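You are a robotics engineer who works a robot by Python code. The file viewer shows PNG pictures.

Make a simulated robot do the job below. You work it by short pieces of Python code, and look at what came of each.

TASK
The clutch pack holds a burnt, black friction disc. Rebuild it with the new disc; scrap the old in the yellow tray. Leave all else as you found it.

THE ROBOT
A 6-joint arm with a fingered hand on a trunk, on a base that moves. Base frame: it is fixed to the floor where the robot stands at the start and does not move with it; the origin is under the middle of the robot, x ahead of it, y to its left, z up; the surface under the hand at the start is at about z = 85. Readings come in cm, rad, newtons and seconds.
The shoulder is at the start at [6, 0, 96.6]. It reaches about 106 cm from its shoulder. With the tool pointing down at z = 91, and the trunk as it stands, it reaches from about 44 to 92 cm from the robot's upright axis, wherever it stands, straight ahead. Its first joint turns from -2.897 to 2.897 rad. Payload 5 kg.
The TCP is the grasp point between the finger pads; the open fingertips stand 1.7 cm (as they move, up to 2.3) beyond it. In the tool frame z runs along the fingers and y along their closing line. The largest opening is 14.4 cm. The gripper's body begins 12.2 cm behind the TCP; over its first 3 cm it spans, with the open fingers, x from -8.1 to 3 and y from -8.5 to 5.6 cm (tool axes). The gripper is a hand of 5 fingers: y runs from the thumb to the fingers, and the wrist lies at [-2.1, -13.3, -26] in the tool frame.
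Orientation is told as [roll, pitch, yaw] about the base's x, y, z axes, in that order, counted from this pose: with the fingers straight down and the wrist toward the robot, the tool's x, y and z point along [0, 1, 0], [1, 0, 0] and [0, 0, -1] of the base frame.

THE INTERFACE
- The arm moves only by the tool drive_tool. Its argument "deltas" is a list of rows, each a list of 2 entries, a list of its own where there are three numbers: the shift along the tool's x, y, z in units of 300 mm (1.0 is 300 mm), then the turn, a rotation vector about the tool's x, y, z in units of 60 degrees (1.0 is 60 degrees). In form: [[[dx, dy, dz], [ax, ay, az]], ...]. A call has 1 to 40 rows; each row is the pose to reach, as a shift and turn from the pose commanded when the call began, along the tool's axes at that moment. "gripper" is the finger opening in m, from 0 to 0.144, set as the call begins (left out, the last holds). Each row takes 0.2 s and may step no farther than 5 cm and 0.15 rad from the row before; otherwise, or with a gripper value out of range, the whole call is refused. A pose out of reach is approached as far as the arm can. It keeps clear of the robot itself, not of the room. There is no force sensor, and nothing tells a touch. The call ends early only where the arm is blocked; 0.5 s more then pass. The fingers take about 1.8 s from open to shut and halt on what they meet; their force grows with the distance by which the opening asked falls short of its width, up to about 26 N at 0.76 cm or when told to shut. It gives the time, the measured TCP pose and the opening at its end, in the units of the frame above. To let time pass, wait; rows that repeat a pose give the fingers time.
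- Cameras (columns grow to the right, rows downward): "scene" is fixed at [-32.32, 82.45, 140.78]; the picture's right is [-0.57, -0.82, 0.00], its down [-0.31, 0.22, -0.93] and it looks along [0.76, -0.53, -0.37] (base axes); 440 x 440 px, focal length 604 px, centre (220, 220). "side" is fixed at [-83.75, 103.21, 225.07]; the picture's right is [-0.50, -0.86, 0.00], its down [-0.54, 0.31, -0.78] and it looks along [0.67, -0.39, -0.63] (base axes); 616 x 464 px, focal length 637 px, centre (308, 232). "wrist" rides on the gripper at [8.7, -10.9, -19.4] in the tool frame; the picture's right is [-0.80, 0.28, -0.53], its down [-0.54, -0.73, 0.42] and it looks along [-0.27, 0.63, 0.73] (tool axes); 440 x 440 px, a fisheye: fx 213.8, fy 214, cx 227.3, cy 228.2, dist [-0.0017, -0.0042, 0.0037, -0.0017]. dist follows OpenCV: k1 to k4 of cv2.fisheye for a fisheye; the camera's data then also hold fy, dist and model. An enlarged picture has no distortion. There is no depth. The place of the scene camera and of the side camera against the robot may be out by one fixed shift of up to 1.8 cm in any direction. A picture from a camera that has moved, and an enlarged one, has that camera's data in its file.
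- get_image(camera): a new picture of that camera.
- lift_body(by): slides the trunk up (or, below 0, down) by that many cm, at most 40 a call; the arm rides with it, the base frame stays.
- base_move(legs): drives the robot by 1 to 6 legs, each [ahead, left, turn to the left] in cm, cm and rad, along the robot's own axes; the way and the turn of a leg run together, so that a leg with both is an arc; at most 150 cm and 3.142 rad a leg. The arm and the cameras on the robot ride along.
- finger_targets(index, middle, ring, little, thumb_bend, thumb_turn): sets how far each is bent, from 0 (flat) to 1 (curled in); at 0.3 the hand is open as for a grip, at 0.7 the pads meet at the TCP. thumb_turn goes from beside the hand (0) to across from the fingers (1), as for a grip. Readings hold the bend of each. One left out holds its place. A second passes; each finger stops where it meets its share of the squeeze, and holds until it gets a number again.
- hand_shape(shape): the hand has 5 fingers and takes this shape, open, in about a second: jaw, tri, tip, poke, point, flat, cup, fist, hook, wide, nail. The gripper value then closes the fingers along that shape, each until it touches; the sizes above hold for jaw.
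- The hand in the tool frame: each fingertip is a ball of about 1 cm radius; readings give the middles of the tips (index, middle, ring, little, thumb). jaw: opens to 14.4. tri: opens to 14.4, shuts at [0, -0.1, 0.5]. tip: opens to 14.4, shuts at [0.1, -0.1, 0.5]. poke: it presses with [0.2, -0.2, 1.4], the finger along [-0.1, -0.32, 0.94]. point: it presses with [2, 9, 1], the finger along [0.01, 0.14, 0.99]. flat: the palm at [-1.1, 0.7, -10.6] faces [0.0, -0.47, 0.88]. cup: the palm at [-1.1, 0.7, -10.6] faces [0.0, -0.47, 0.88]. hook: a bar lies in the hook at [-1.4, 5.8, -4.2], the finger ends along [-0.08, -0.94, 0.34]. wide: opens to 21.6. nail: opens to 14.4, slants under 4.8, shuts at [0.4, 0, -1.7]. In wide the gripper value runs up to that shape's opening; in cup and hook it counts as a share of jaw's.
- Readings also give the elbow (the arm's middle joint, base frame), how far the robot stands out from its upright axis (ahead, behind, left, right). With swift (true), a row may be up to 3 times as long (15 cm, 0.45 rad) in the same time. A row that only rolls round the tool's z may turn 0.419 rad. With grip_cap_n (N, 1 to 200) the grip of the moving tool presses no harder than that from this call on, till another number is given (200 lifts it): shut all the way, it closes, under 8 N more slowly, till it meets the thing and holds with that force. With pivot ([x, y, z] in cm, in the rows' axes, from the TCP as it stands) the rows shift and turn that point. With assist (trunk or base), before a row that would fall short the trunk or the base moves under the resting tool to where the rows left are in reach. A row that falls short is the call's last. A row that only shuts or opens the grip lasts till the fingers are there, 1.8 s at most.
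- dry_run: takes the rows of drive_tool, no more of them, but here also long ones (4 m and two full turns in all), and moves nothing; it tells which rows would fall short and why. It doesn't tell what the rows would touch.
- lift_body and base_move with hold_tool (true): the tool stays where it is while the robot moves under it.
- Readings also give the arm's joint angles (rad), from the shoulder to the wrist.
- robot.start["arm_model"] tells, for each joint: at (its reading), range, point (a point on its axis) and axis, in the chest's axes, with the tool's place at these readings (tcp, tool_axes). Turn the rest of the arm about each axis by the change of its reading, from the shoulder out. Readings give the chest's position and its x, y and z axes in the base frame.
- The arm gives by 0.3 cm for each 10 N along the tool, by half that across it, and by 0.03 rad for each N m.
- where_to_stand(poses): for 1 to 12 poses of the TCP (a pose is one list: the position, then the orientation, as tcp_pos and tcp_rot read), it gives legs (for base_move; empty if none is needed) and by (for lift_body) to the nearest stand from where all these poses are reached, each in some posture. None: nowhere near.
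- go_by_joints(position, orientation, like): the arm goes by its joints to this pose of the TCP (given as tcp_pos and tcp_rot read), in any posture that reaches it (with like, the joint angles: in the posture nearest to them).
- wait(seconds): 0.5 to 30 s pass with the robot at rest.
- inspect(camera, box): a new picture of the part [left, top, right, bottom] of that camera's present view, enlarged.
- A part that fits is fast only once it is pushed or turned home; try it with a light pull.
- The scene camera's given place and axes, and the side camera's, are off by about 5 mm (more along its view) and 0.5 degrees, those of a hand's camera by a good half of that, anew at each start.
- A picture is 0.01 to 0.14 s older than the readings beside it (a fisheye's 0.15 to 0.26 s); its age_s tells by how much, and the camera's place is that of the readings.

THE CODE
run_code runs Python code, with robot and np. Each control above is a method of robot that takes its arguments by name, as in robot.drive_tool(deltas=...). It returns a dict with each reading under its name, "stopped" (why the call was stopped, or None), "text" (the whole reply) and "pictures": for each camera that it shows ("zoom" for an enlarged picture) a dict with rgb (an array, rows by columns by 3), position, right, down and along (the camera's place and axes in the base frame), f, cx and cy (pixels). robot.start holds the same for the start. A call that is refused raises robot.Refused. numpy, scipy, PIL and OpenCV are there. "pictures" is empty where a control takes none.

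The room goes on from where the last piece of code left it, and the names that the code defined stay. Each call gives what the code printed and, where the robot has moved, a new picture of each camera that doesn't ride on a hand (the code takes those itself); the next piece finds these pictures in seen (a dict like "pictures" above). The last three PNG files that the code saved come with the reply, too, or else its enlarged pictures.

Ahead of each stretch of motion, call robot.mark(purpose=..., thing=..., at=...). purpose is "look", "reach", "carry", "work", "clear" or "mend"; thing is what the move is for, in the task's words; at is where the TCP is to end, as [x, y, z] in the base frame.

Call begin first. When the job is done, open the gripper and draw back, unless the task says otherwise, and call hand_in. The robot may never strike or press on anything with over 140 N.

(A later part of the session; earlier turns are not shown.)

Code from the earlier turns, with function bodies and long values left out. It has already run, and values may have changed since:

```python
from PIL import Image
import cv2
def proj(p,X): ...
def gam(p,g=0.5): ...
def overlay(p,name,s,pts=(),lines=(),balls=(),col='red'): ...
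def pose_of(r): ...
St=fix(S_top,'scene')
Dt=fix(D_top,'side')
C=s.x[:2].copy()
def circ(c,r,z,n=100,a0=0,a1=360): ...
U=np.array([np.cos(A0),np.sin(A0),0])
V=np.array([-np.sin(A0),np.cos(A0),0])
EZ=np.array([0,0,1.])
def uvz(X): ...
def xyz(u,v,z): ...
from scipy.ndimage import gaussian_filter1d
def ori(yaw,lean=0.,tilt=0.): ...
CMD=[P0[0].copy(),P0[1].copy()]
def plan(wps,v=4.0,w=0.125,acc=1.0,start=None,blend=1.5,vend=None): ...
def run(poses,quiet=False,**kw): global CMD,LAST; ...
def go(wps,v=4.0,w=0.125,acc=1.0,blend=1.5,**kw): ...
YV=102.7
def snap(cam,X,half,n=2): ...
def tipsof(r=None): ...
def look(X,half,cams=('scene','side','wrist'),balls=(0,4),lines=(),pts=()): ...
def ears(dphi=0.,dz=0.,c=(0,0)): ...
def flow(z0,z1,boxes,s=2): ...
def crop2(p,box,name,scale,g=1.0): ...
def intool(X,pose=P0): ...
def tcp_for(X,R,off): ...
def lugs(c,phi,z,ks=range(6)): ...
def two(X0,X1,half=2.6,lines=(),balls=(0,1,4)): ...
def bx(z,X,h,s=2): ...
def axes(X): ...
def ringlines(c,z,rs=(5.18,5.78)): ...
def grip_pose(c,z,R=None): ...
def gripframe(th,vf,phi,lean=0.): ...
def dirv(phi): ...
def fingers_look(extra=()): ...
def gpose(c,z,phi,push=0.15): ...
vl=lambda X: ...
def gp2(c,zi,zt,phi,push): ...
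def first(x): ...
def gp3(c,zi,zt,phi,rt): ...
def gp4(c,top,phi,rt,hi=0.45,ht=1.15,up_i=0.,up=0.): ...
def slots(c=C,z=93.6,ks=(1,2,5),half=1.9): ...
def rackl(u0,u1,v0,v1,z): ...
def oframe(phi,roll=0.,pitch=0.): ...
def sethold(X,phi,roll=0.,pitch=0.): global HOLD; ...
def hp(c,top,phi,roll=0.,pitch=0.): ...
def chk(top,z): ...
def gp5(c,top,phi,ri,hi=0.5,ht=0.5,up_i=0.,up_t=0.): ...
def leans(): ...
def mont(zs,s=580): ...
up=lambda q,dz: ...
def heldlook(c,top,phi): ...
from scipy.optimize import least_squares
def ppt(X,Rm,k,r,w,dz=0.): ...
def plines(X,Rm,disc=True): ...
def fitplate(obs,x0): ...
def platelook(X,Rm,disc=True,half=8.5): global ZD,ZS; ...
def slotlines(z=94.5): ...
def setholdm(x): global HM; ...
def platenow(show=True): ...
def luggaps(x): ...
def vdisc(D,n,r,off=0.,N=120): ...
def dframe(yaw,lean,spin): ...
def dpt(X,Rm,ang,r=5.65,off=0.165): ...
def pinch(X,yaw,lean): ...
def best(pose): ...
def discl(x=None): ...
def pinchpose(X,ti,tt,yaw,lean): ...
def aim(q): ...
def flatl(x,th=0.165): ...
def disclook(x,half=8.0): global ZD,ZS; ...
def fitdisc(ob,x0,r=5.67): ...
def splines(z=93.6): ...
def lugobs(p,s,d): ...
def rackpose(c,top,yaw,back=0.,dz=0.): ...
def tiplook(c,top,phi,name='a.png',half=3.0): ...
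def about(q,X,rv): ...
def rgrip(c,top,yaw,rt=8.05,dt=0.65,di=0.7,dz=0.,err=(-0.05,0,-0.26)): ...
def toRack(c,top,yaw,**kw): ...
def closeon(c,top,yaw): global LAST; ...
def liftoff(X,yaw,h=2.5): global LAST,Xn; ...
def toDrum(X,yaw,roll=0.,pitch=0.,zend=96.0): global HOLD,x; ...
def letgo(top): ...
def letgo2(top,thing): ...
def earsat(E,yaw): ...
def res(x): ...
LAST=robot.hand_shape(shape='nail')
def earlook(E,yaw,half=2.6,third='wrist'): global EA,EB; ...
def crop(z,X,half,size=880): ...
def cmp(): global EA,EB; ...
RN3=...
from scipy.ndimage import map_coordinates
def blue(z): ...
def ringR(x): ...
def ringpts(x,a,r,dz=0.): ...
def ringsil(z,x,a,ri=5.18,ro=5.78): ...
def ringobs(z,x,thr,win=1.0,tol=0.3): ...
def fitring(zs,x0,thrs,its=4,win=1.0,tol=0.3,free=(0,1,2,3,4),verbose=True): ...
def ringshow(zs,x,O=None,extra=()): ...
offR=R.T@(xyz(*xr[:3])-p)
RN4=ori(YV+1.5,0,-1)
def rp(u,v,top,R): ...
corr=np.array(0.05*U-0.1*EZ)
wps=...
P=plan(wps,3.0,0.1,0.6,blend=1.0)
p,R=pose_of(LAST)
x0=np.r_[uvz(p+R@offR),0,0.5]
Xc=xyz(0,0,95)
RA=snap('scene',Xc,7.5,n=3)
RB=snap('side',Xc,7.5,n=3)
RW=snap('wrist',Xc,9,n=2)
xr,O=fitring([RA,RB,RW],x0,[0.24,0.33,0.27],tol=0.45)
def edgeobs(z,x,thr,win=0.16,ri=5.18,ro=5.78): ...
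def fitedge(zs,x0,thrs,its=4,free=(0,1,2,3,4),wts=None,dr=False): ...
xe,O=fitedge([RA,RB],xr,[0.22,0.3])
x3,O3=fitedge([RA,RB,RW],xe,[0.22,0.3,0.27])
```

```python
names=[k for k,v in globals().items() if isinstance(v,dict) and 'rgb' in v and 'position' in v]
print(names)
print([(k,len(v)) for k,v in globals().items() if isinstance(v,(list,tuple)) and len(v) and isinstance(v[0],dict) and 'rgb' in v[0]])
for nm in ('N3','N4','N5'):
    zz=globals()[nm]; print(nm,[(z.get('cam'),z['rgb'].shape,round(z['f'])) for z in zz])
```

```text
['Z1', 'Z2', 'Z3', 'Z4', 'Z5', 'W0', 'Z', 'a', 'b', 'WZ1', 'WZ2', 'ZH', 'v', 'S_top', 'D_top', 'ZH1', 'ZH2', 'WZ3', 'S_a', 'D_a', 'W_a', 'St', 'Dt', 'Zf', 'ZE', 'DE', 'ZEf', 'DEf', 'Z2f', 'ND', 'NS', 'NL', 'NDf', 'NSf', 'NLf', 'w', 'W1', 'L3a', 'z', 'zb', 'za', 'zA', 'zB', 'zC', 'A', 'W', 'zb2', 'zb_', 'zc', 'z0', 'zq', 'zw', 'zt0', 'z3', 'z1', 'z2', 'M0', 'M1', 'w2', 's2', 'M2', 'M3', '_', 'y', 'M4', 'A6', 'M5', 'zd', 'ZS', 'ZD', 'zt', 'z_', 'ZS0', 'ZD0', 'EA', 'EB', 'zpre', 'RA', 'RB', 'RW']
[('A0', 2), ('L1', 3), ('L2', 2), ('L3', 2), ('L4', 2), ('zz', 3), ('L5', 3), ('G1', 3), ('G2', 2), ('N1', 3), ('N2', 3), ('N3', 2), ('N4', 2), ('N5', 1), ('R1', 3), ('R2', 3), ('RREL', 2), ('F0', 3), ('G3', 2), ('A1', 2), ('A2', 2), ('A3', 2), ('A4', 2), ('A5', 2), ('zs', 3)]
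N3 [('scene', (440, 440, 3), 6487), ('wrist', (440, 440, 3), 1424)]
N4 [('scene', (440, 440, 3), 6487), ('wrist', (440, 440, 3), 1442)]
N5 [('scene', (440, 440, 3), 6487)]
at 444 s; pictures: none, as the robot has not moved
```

```python
for nm in ['Z1','Z2','Z3','Z4','Z5','S_top','D_top','S_a','D_a','St','Dt','Zf','ZE','DE','ZEf','DEf','Z2f']:
    z=globals()[nm]; c=proj(z,xyz(0,0,93.8))[0]; sc=z['f']/np.linalg.norm(xyz(0,0,94)-z['position']); print(nm,z['rgb'].shape,np.round(z['position'],1),np.round(c),'half cm',round(z['rgb'].shape[0]/2/sc,1),z.get('cam'))
print(RA['position'],RB['position'])
```

```text
Z1 (464, 616, 3) [-83.8 103.2 225.1] [291. 190.] half cm 9.3 None
Z2 (464, 616, 3) [-83.8 103.2 225.1] [595. -19.] half cm 20.2 None
Z3 (464, 616, 3) [-83.8 103.2 225.1] [-43. 351.] half cm 16.4 None
Z4 (440, 440, 3) [-32.3  82.4 140.8] [184. 197.] half cm 6.5 None
Z5 (440, 440, 3) [-32.3  82.4 140.8] [-110.  278.] half cm 10.8 None
S_top (440, 440, 3) [-32.3  82.4 140.8] [185. 176.] half cm 7.7 None
D_top (464, 616, 3) [-83.8 103.2 225.1] [292. 196.] half cm 8.0 None
S_a (440, 440, 3) [-32.3  82.4 140.8] [-92. 308.] half cm 18.9 None
D_a (464, 616, 3) [-83.8 103.2 225.1] [ 93. 431.] half cm 23.4 None
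St (440, 440, 3) [-32.8  82.5 140.5] [208. 142.] half cm 7.8 None
Dt (464, 616, 3) [-83.9 103.5 224.9] [296. 171.] half cm 8.0 None
Zf (440, 440, 3) [-32.8  82.5 140.5] [ 130. -135.] half cm 3.1 None
ZE (440, 440, 3) [-32.3  82.4 140.8] [-200.  220.] half cm 2.4 None
DE (464, 616, 3) [-83.8 103.2 225.1] [105. 177.] half cm 4.5 None
ZEf (440, 440, 3) [-32.8  82.5 140.5] [-122.  108.] half cm 2.4 None
DEf (464, 616, 3) [-83.9 103.5 224.9] [111. 133.] half cm 4.5 None
Z2f (464, 616, 3) [-83.9 103.5 224.9] [596. -29.] half cm 20.2 None
[-32.76  82.52 140.51] [-83.9  103.51 224.9 ]
at 444 s; pictures: none, as the robot has not moved
```

```python
St['cam']='scene'; Dt['cam']='side'
xs,Os=fitedge([St,Dt],[0,0,93.77,0,0],[0.22,0.3])
fitedge([St,Dt],[0,0,93.77,0,0],[0.22,0.3],free=(0,1,2))
fitedge([St],[0,0,93.77,0,0],[0.22],free=(0,1)); fitedge([Dt],[0,0,93.77,0,0],[0.3],free=(0,1))
ringshow([St,Dt],xs,Os)
```

```text
['scene', 'side'] ring [ 0.03 -0.01 93.76 -0.28 -0.11  0.    0.  ] n [124, 149] mad 0.009
['scene', 'side'] ring [ 0.02 -0.01 93.78  0.    0.    0.    0.  ] n [124, 149] mad 0.012
['scene'] ring [ 0.03 -0.02 93.77  0.    0.    0.    0.  ] n [124] mad 0.01
['side'] ring [ 0.03 -0.03 93.77  0.    0.    0.    0.  ] n [149] mad 0.011
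at 444 s; pictures: a.png, b.png
```

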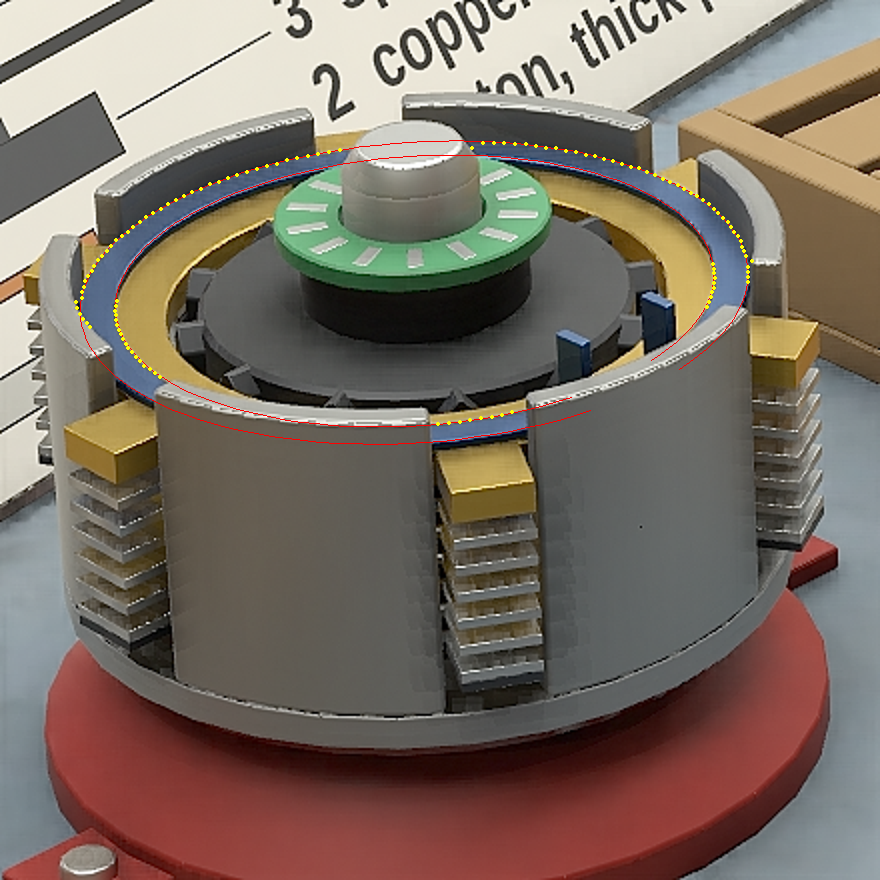

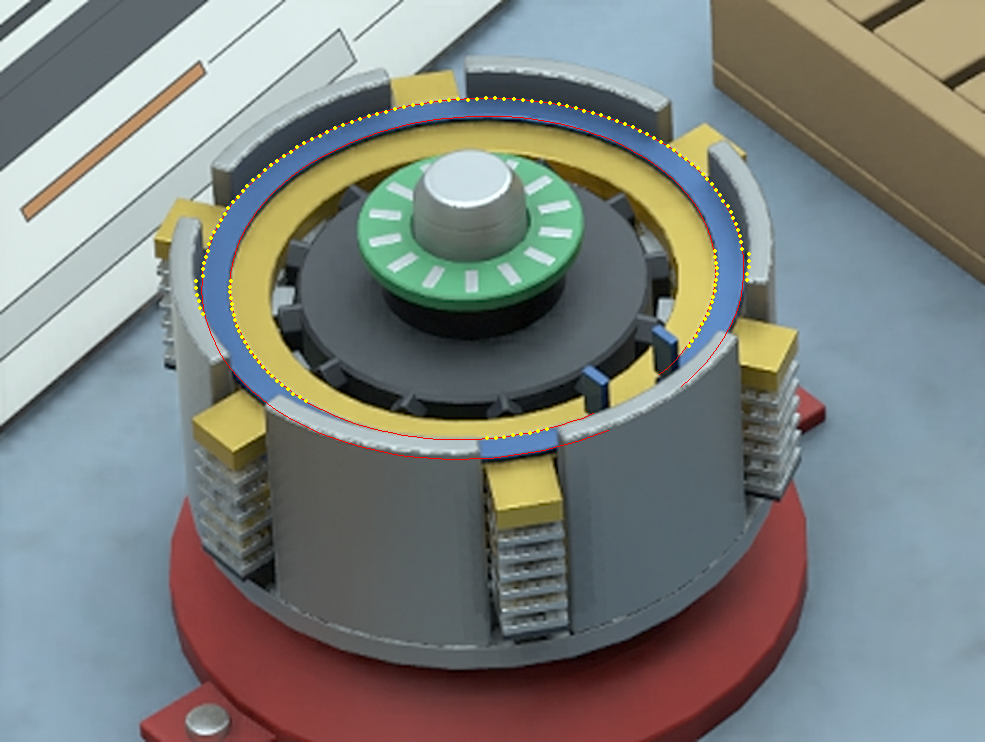

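```python
def ringmove(x,u,v,top,drV=0.,drU=0.):
    X=xyz(*x[:3]); q=about((CMD[0],CMD[1]),X,np.radians(drV)*V+np.radians(drU)*U); return (q[0]+xyz(u,v,top)-X,q[1])
def ringmeas(x0,show=True):
    global RA,RB
    Xc=xyz(0,0,94.6); RA=snap('scene',Xc,7.3,n=3); RB=snap('side',Xc,7.3,n=3)
    x,O=fitedge([RA,RB],x0,[0.22,0.3],its=5)
    if show: ringshow([RA,RB],x,O)
    return x
q=ringmove(xe,0.025,-0.015,94.85,drV=-2.5)
r=go([q],v=0.3,w=0.02,acc=0.2)
xe=ringmeas([0.02,-0.02,94.85,0.26,1.0])
```

```text
t 444.9 tcp uvz [-4.86  0.43 95.56] err [ 0.08 -0.05 -0.16] rot err deg [ 0.08 -0.26  0.19] w 1.11 stopped None
 tips uvz [[-5.46, 2.01, 97.04], [-3.99, 0.05, 103.84], [-1.66, -0.25, 105.05], [-0.06, -0.42, 105.81], [-5.35, -1.52, 97.17]]
 tool [[0.5, 1.62, -1.48], [-1.18, -0.28, -8.25], [-3.55, -0.62, -9.37], [-5.17, -0.82, -10.07], [0.47, -1.91, -1.66]] [0.73, 1.0, 1.0, 1.0, 0.51, 1.0] q [-0.555, 0.241, 0.0, 1.632, 0.332, 1.311, -1.913]
['scene', 'side'] ring [-0.24  0.17 95.09  0.39  1.17  0.    0.  ] n [118, 93] mad 0.008
at 445 s; pictures: scene, side, a.png, b.png
```

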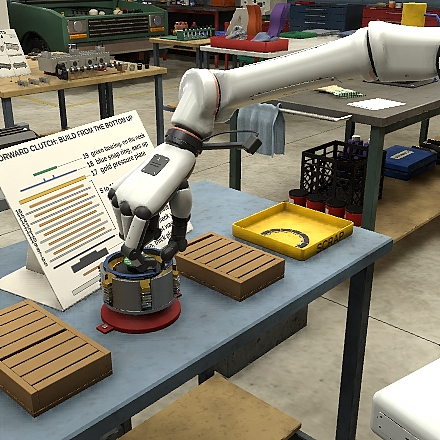

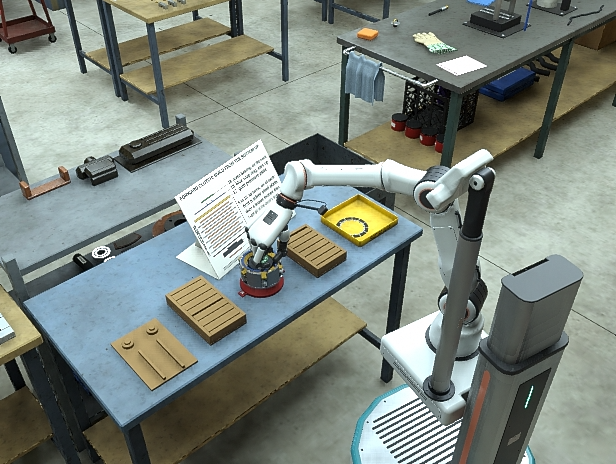

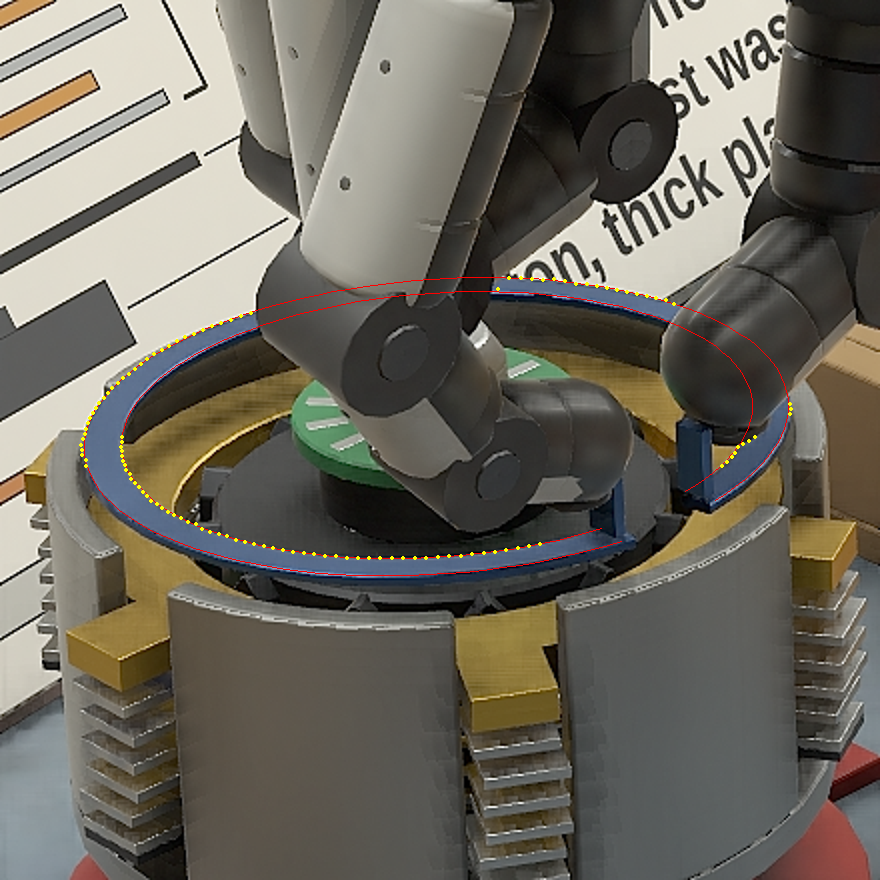

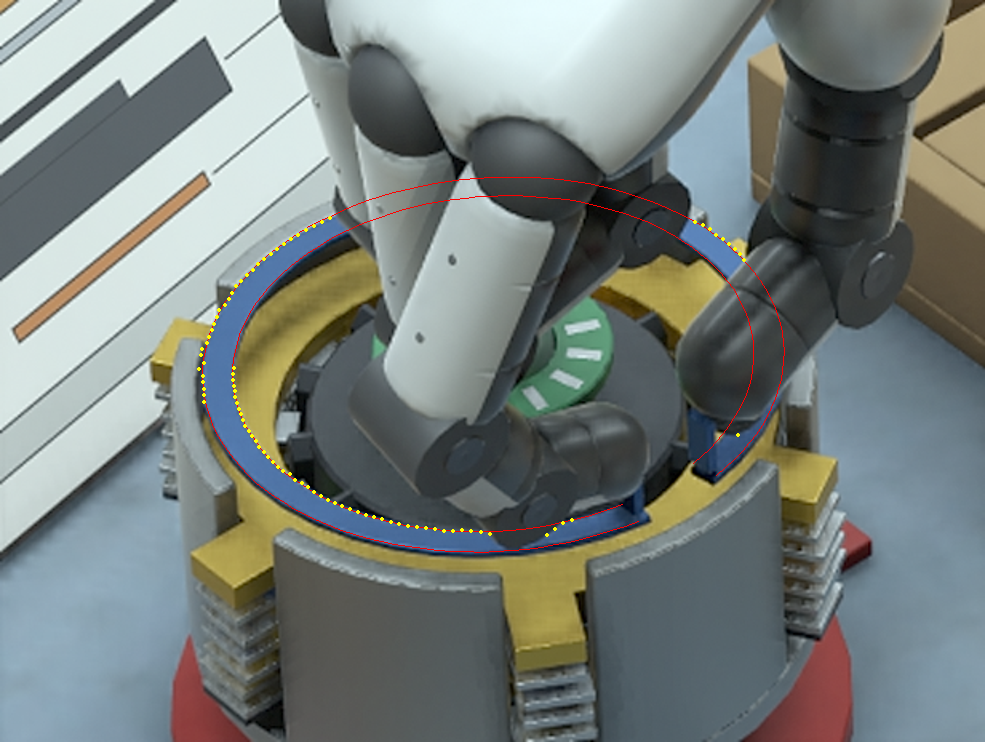

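```python
q=ringmove(xe,0.025,0.0,94.75)
r=go([q],v=0.25,w=0.02,acc=0.2)
xe=ringmeas([0.0,0.0,94.8,0.39,1.2])
```

```text
t 445.8 tcp uvz [-4.64  0.24 95.23] err [ 0.12 -0.03 -0.17] rot err deg [ 0.08 -0.26  0.19] w 1.11 stopped None
 tips uvz [[-5.23, 1.82, 96.71], [-3.77, -0.14, 103.51], [-1.44, -0.44, 104.72], [0.16, -0.61, 105.48], [-5.12, -1.71, 96.84]]
 tool [[0.5, 1.62, -1.48], [-1.18, -0.28, -8.25], [-3.55, -0.62, -9.37], [-5.17, -0.82, -10.07], [0.47, -1.91, -1.66]] [0.73, 1.0, 1.0, 1.0, 0.51, 1.0] q [-0.55, 0.251, 0.0, 1.628, 0.335, 1.309, -1.92]
['scene', 'side'] ring [ 0.2  -0.01 94.61  0.27  1.3   0.    0.  ] n [115, 93] mad 0.006
at 446 s; pictures: scene, side, a.png, b.png
```

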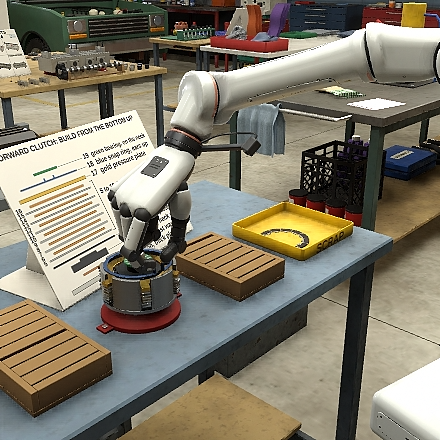

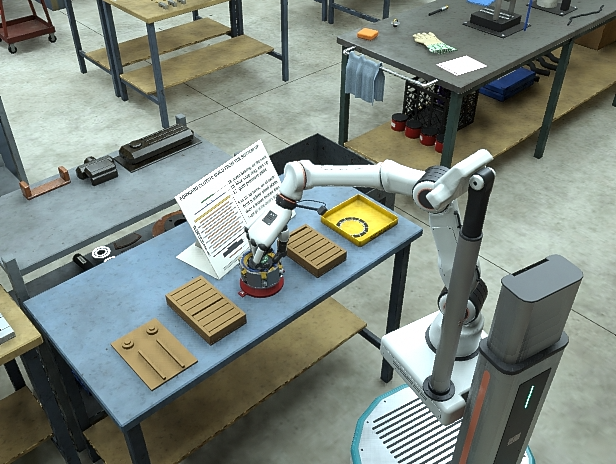

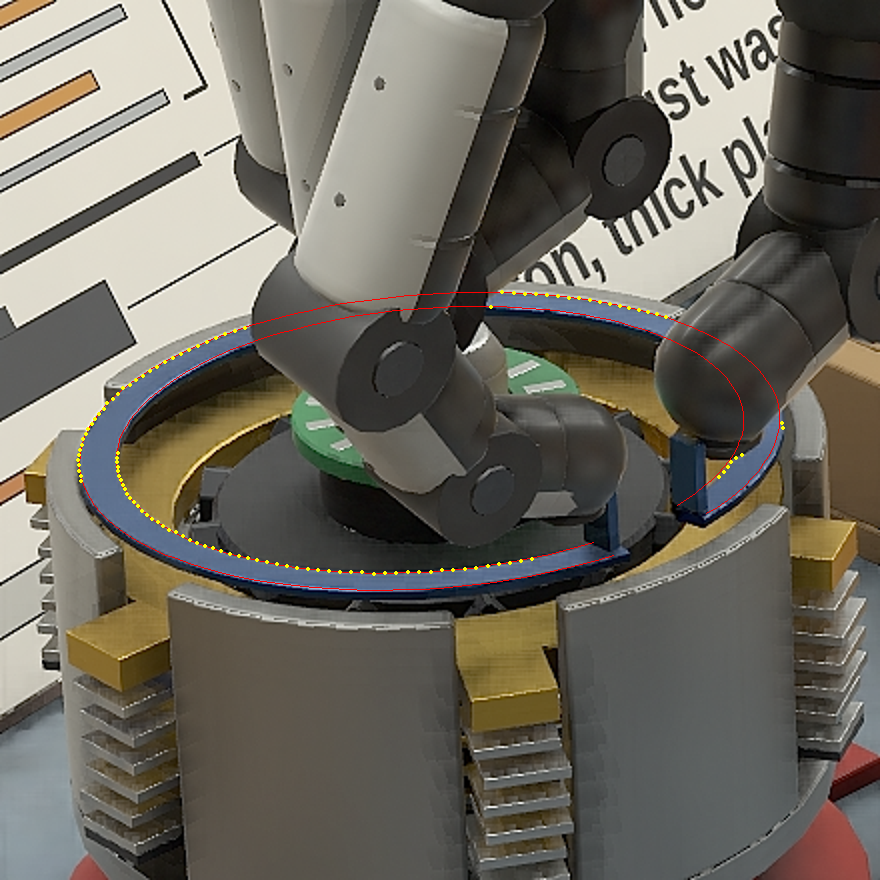

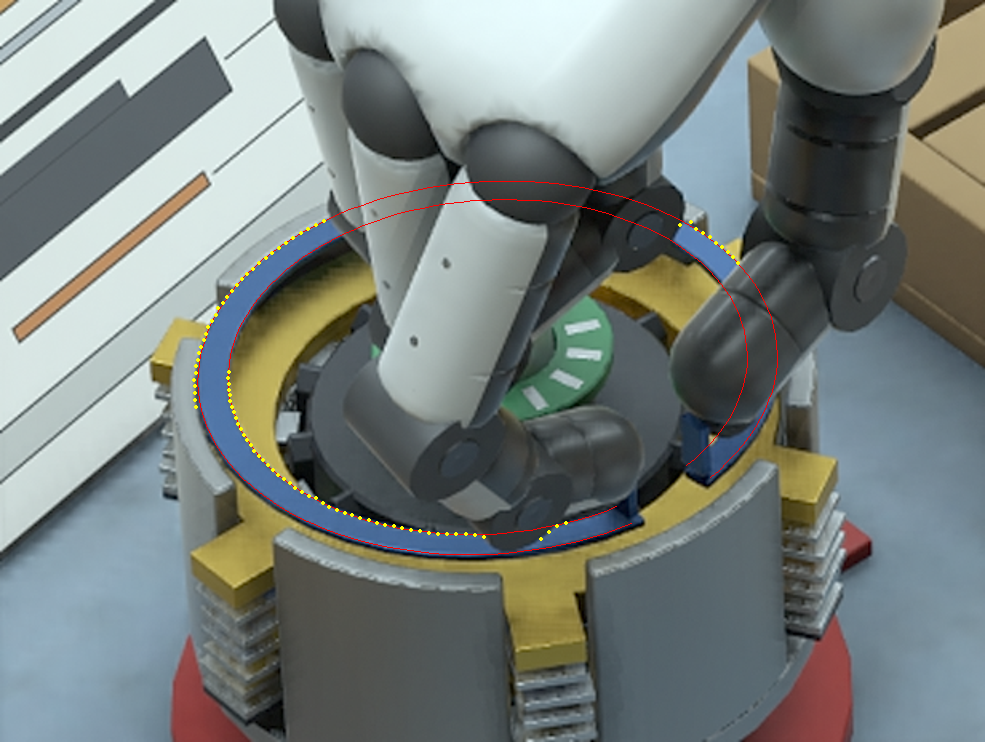

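```python
q=ringmove(xe,0.11,-0.01,94.1)
r=go([q],v=0.2,w=0.02,acc=0.2)
xe=ringmeas([0.05,0.0,94.15,0.3,1.2])
```

```text
t 446.7 tcp uvz [-4.66  0.2  94.73] err [ 0.05  0.01 -0.18] rot err deg [ 0.08 -0.26  0.19] w 1.11 stopped None
 tips uvz [[-5.26, 1.79, 96.21], [-3.8, -0.18, 103.01], [-1.46, -0.48, 104.22], [0.13, -0.65, 104.98], [-5.15, -1.74, 96.34]]
 tool [[0.5, 1.62, -1.48], [-1.18, -0.28, -8.25], [-3.55, -0.62, -9.37], [-5.17, -0.82, -10.07], [0.47, -1.91, -1.66]] [0.73, 1.0, 1.0, 1.0, 0.51, 1.0] q [-0.552, 0.251, 0.0, 1.641, 0.344, 1.295, -1.923]
['scene', 'side'] ring [ 0.11  0.03 94.08  0.25  1.13  0.    0.  ] n [112, 93] mad 0.007
at 447 s; pictures: scene, side, a.png, b.png
```

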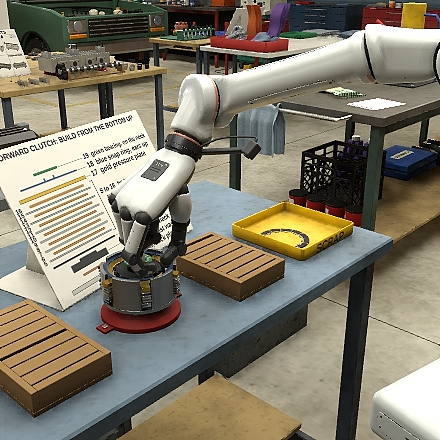

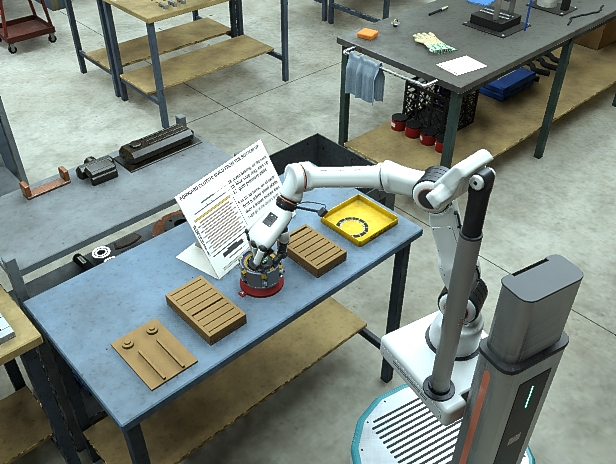

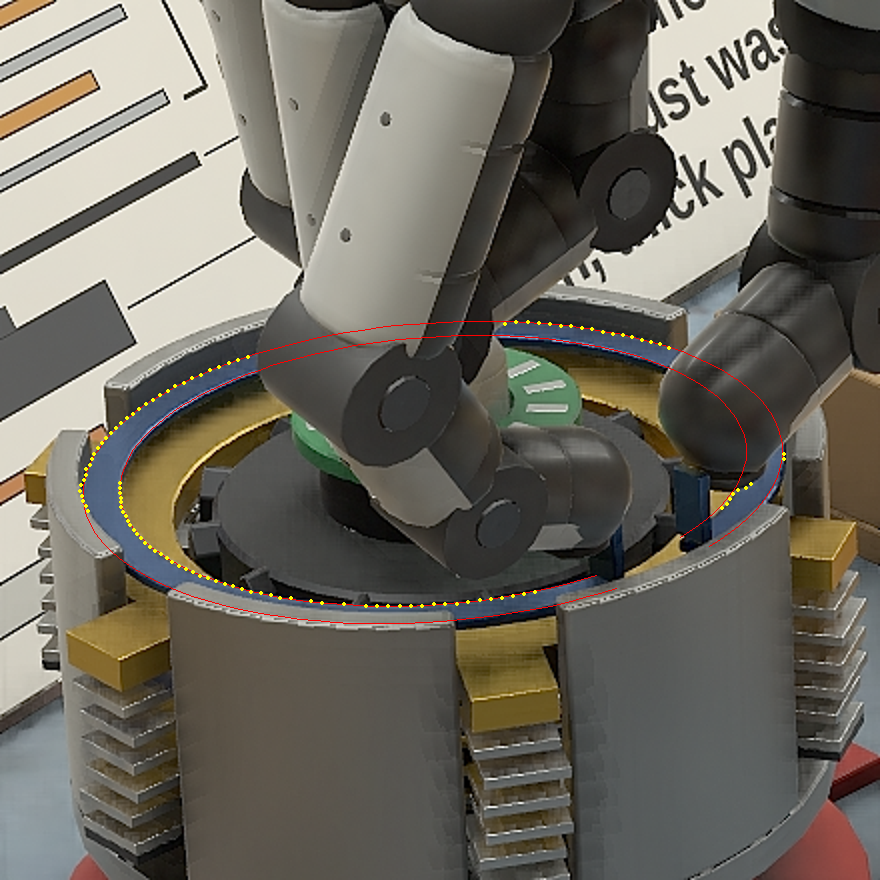

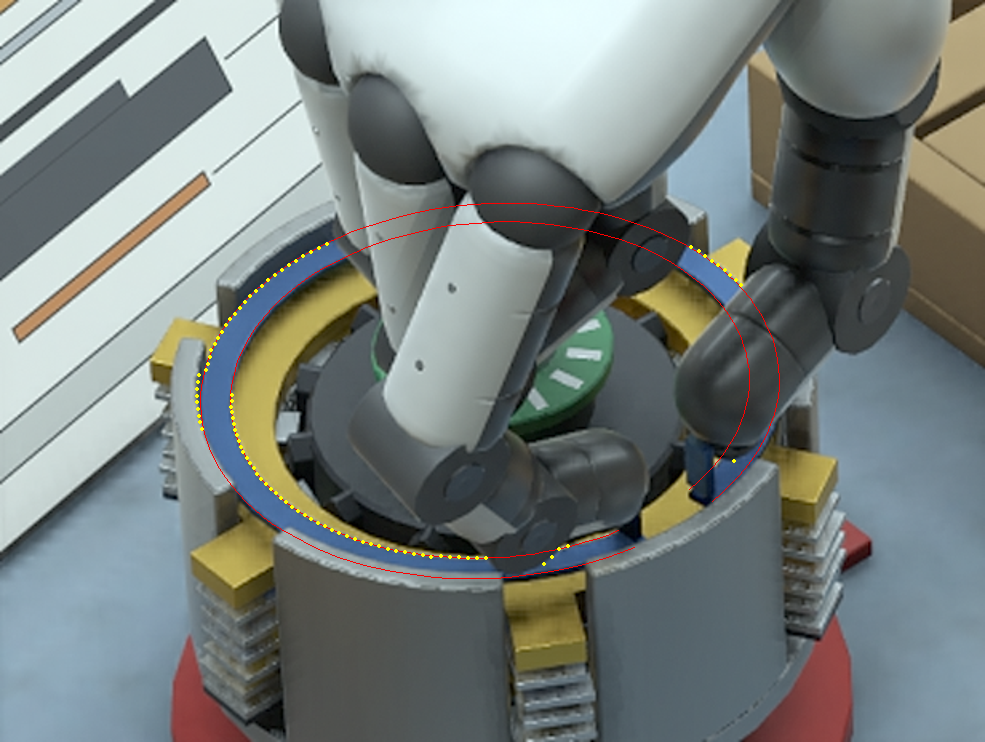

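```python
robot.mark(purpose='work',thing='snap ring: press home into its groove',at=xyz(-4.75,0.2,94.25).tolist())
q=ringmove(xe,0.04,-0.01,93.68,drV=-0.9)
r=go([q],v=0.15,w=0.02,acc=0.2)
xe=ringmeas([0.05,0.0,93.77,0.2,0.2])
```

```text
t 448.4 tcp uvz [-4.76  0.08 94.25] err [ 0.08  0.09 -0.17] rot err deg [-0.07 -0.08  0.32] w 1.13 stopped None
 tips uvz [[-5.39, 1.66, 95.73], [-4.05, -0.32, 102.55], [-1.75, -0.63, 103.8], [-0.16, -0.81, 104.59], [-5.28, -1.87, 95.85]]
 tool [[0.5, 1.62, -1.48], [-1.18, -0.28, -8.25], [-3.55, -0.62, -9.37], [-5.17, -0.82, -10.07], [0.47, -1.91, -1.66]] [0.73, 1.0, 1.0, 1.0, 0.51, 1.0] q [-0.552, 0.241, 0.0, 1.669, 0.365, 1.262, -1.936]
['scene', 'side'] ring [ 0.11 -0.02 93.85 -0.05 -2.05  0.    0.  ] n [79, 78] mad 0.009
at 448 s; pictures: scene, side, a.png, b.png
```

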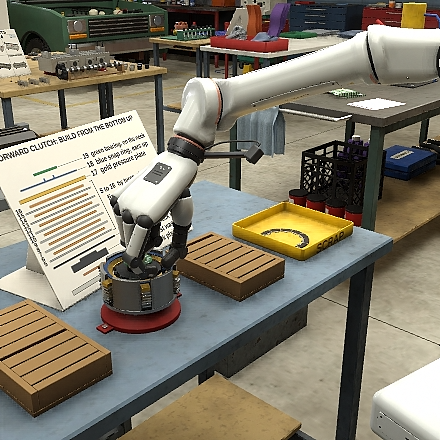

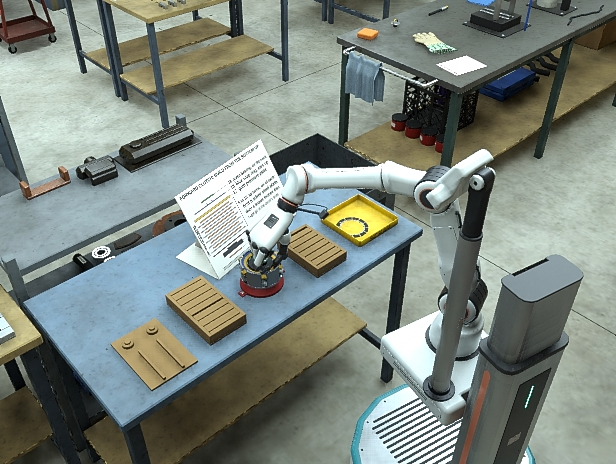

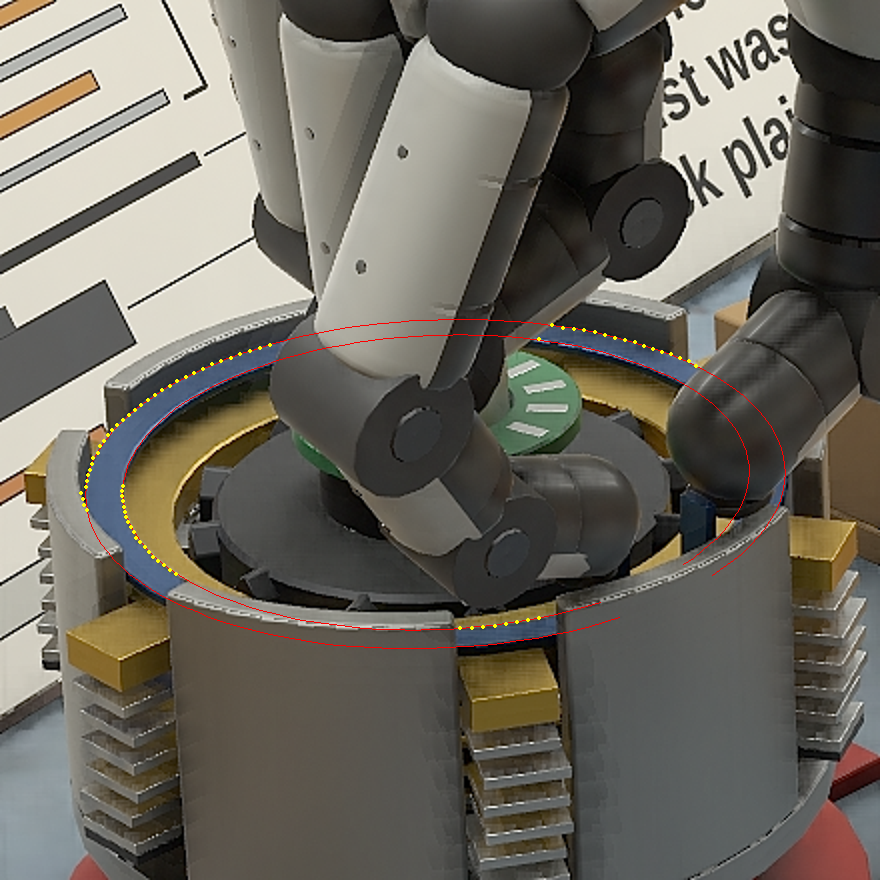

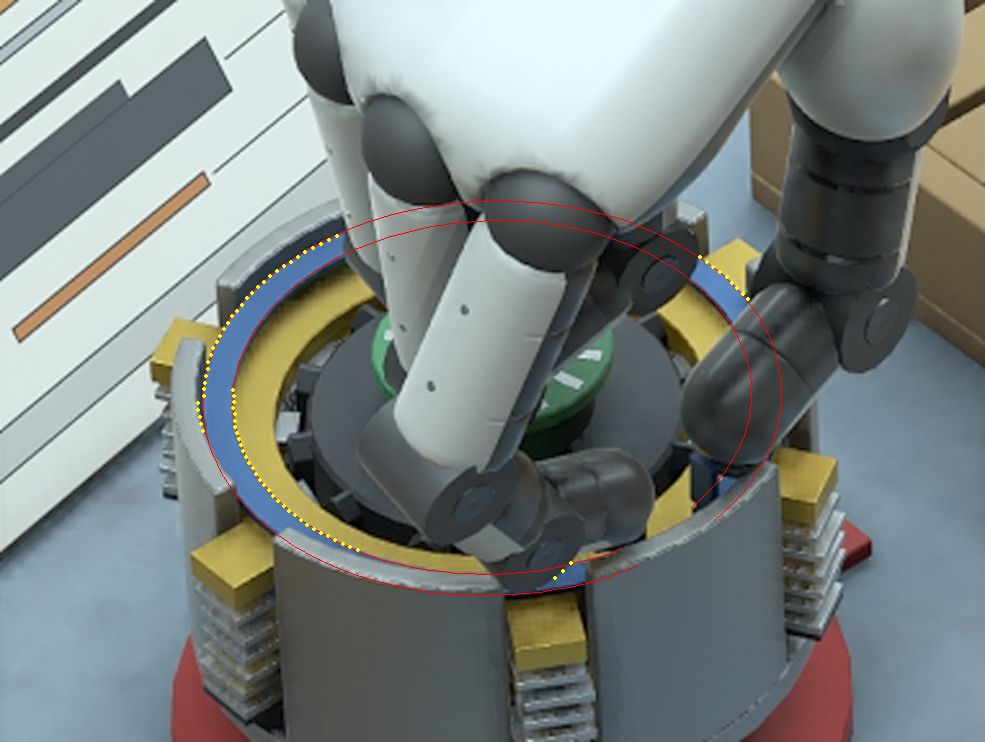

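```python
X=xyz(-5.1,0,93.7); q=about((CMD[0],CMD[1]),X,np.radians(1.8)*V); q=(q[0]-0.14*U+0.03*EZ,q[1])
r=go([q],v=0.15,w=0.012,acc=0.2)
xe=ringmeas([0.05,0.0,93.75,0.,-0.5])
```

```text
t 449.2 tcp uvz [-4.78  0.23 94.12] err [-0.03 -0.06 -0.02] rot err deg [-0.03  0.23  0.12] w 1.11 stopped None
 tips uvz [[-5.37, 1.81, 95.61], [-3.86, -0.17, 102.4], [-1.51, -0.47, 103.59], [0.09, -0.64, 104.33], [-5.25, -1.72, 95.73]]
 tool [[0.5, 1.62, -1.48], [-1.18, -0.28, -8.25], [-3.55, -0.62, -9.37], [-5.17, -0.82, -10.07], [0.47, -1.91, -1.66]] [0.73, 1.0, 1.0, 1.0, 0.51, 1.0] q [-0.548, 0.253, 0.0, 1.649, 0.349, 1.293, -1.929]
['scene', 'side'] ring [ 0.03 -0.04 93.84 -0.28 -1.99  0.    0.  ] n [79, 75] mad 0.007
at 449 s; pictures: scene, side, a.png, b.png
```

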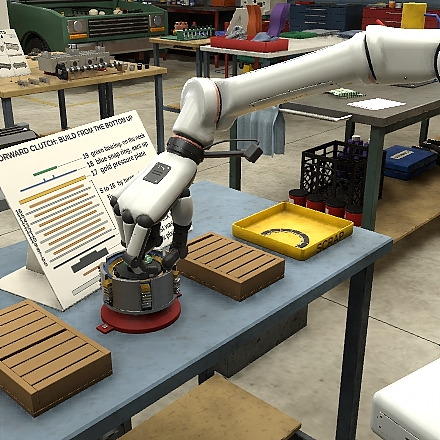

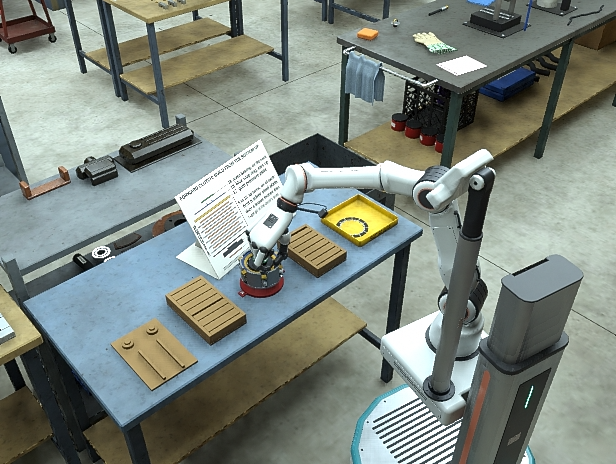

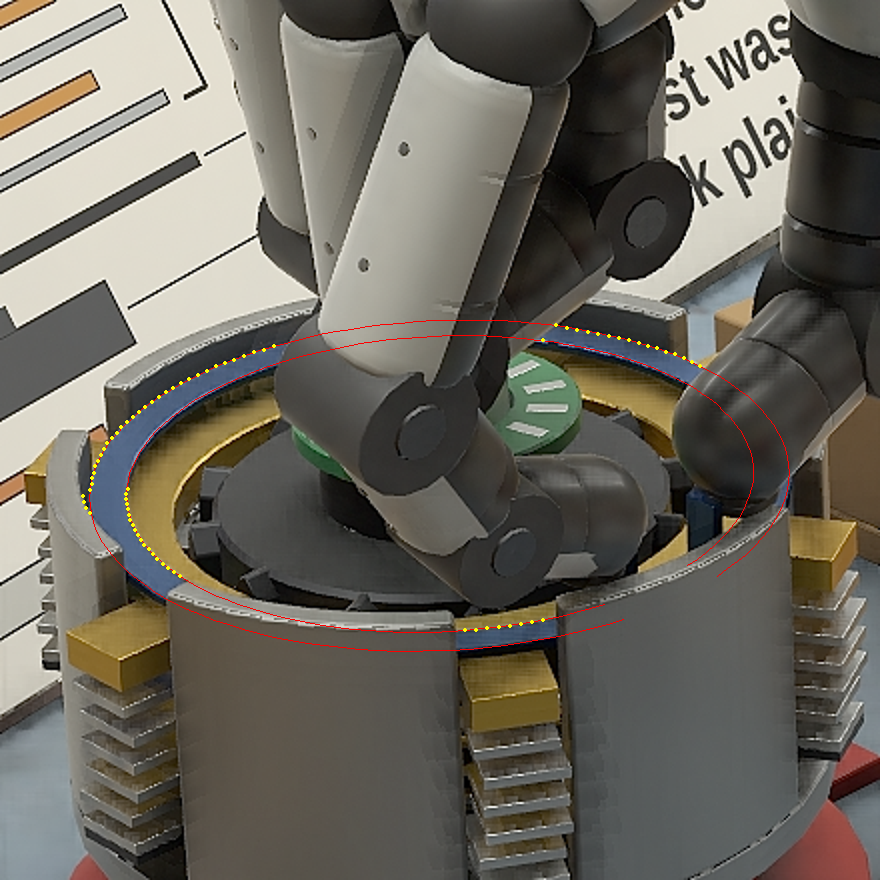

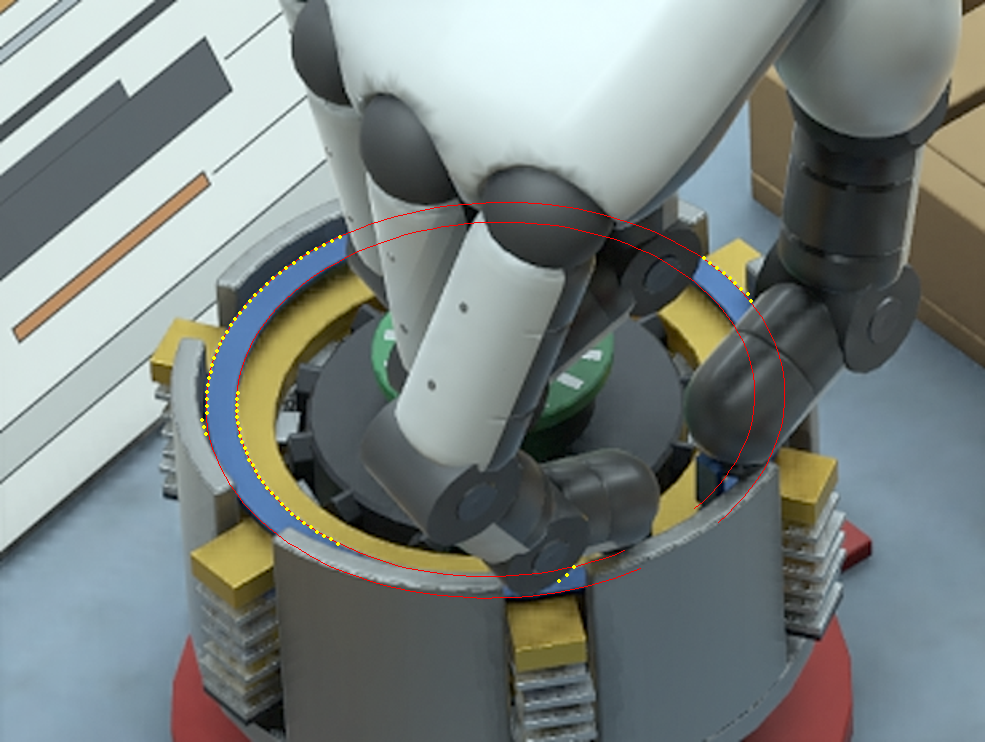

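```python
r=run([(CMD[0]+0.05*EZ,CMD[1]),(CMD[0]+0.12*EZ,CMD[1]),(CMD[0]+0.2*EZ,CMD[1])],gripper=0.022)
xe=ringmeas([0.03,0.0,93.77,0.,-0.5])
```

```text
t 451.1 tcp uvz [-4.76  0.14 94.26] err [-0.05  0.03  0.04] rot err deg [-0.14  0.06  0.01] w 2.27 stopped None
 tips uvz [[-5.27, 2.3, 95.9], [-3.72, -0.51, 100.97], [-1.38, -0.92, 102.16], [0.12, -1.1, 103.21], [-5.06, -2.24, 95.9]]
 tool [[0.4, 2.2, -1.61], [-1.22, -0.55, -6.69], [-3.58, -1.01, -7.82], [-5.1, -1.21, -8.83], [0.32, -2.34, -1.69]] [0.72, 0.93, 0.95, 0.97, 0.49, 1.0] q [-0.546, 0.257, 0.0, 1.644, 0.347, 1.302, -1.93]
['scene', 'side'] ring [ 0.04 -0.05 93.85 -0.38 -0.1   0.    0.  ] n [71, 82] mad 0.007
at 451 s; pictures: scene, side, a.png, b.png
```

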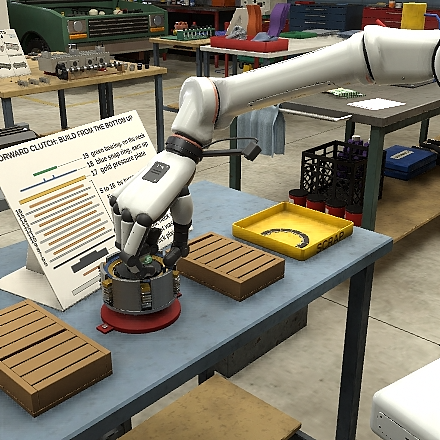

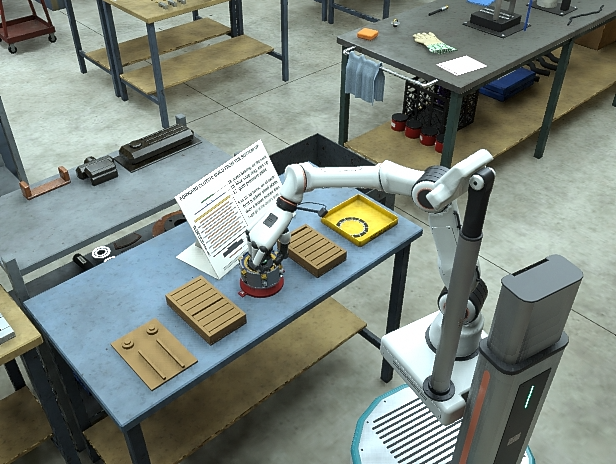

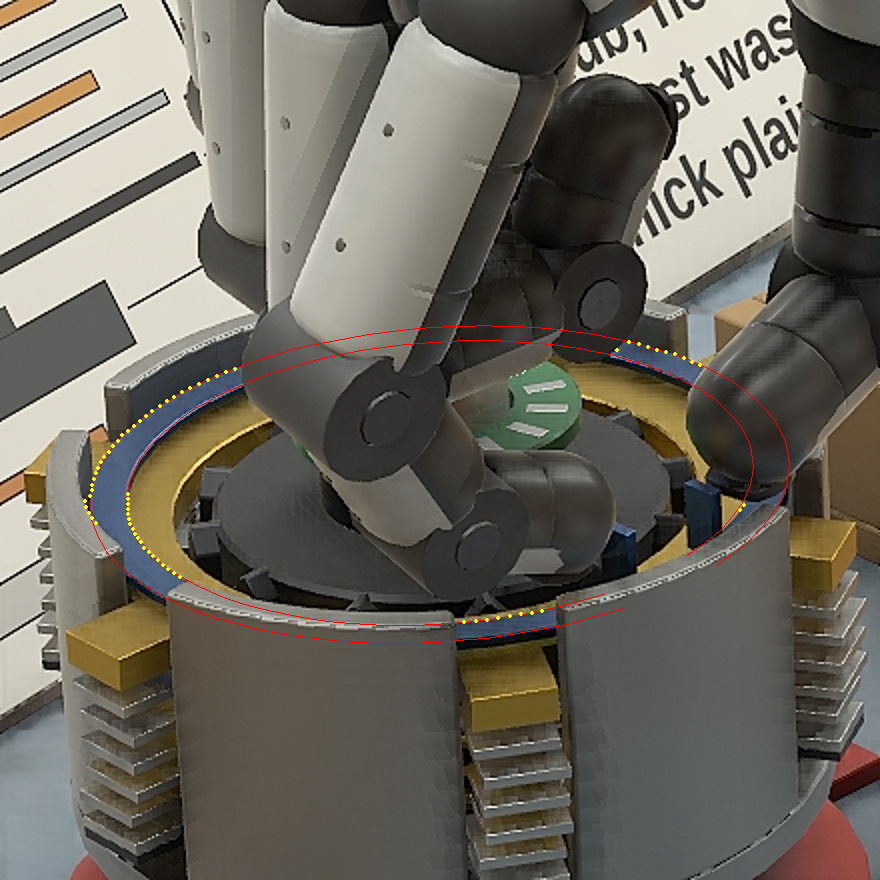

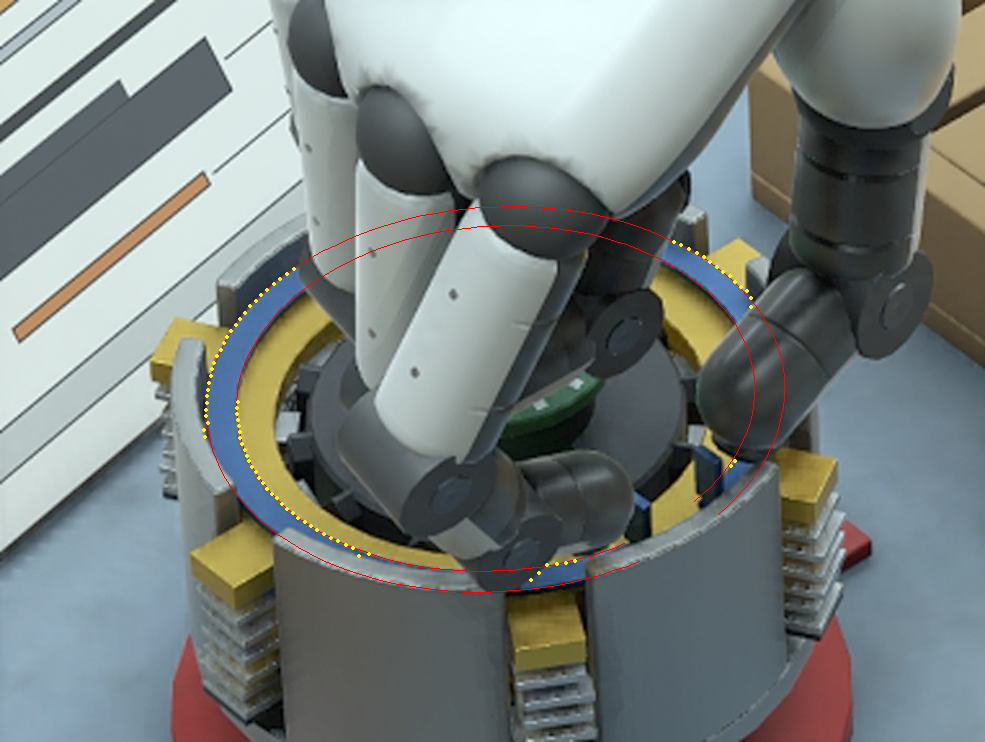

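```python
def pair(z0,z1,X,half,nm):
    Mo=Image.new('RGB',(1760,880)); Mo.paste(crop(z0,X,half),(0,0)); Mo.paste(crop(z1,X,half),(880,0)); Mo.save(nm)
X1=xyz(-5.0,1.0,94.3); zc1=snap('scene',X1,3.0,n=4); pair(St,zc1,X1,3.0,'a.png')
X2=xyz(0.5,5.3,93.9); zc2=snap('scene',X2,2.6,n=4); pair(St,zc2,X2,2.6,'b.png')
zw=snap('wrist',xyz(-5.2,0,94.3),3.5,n=3); overlay(gam(zw,0.6),'c.png',2)
```

```text
at 451 s; pictures: a.png, b.png, c.png
```

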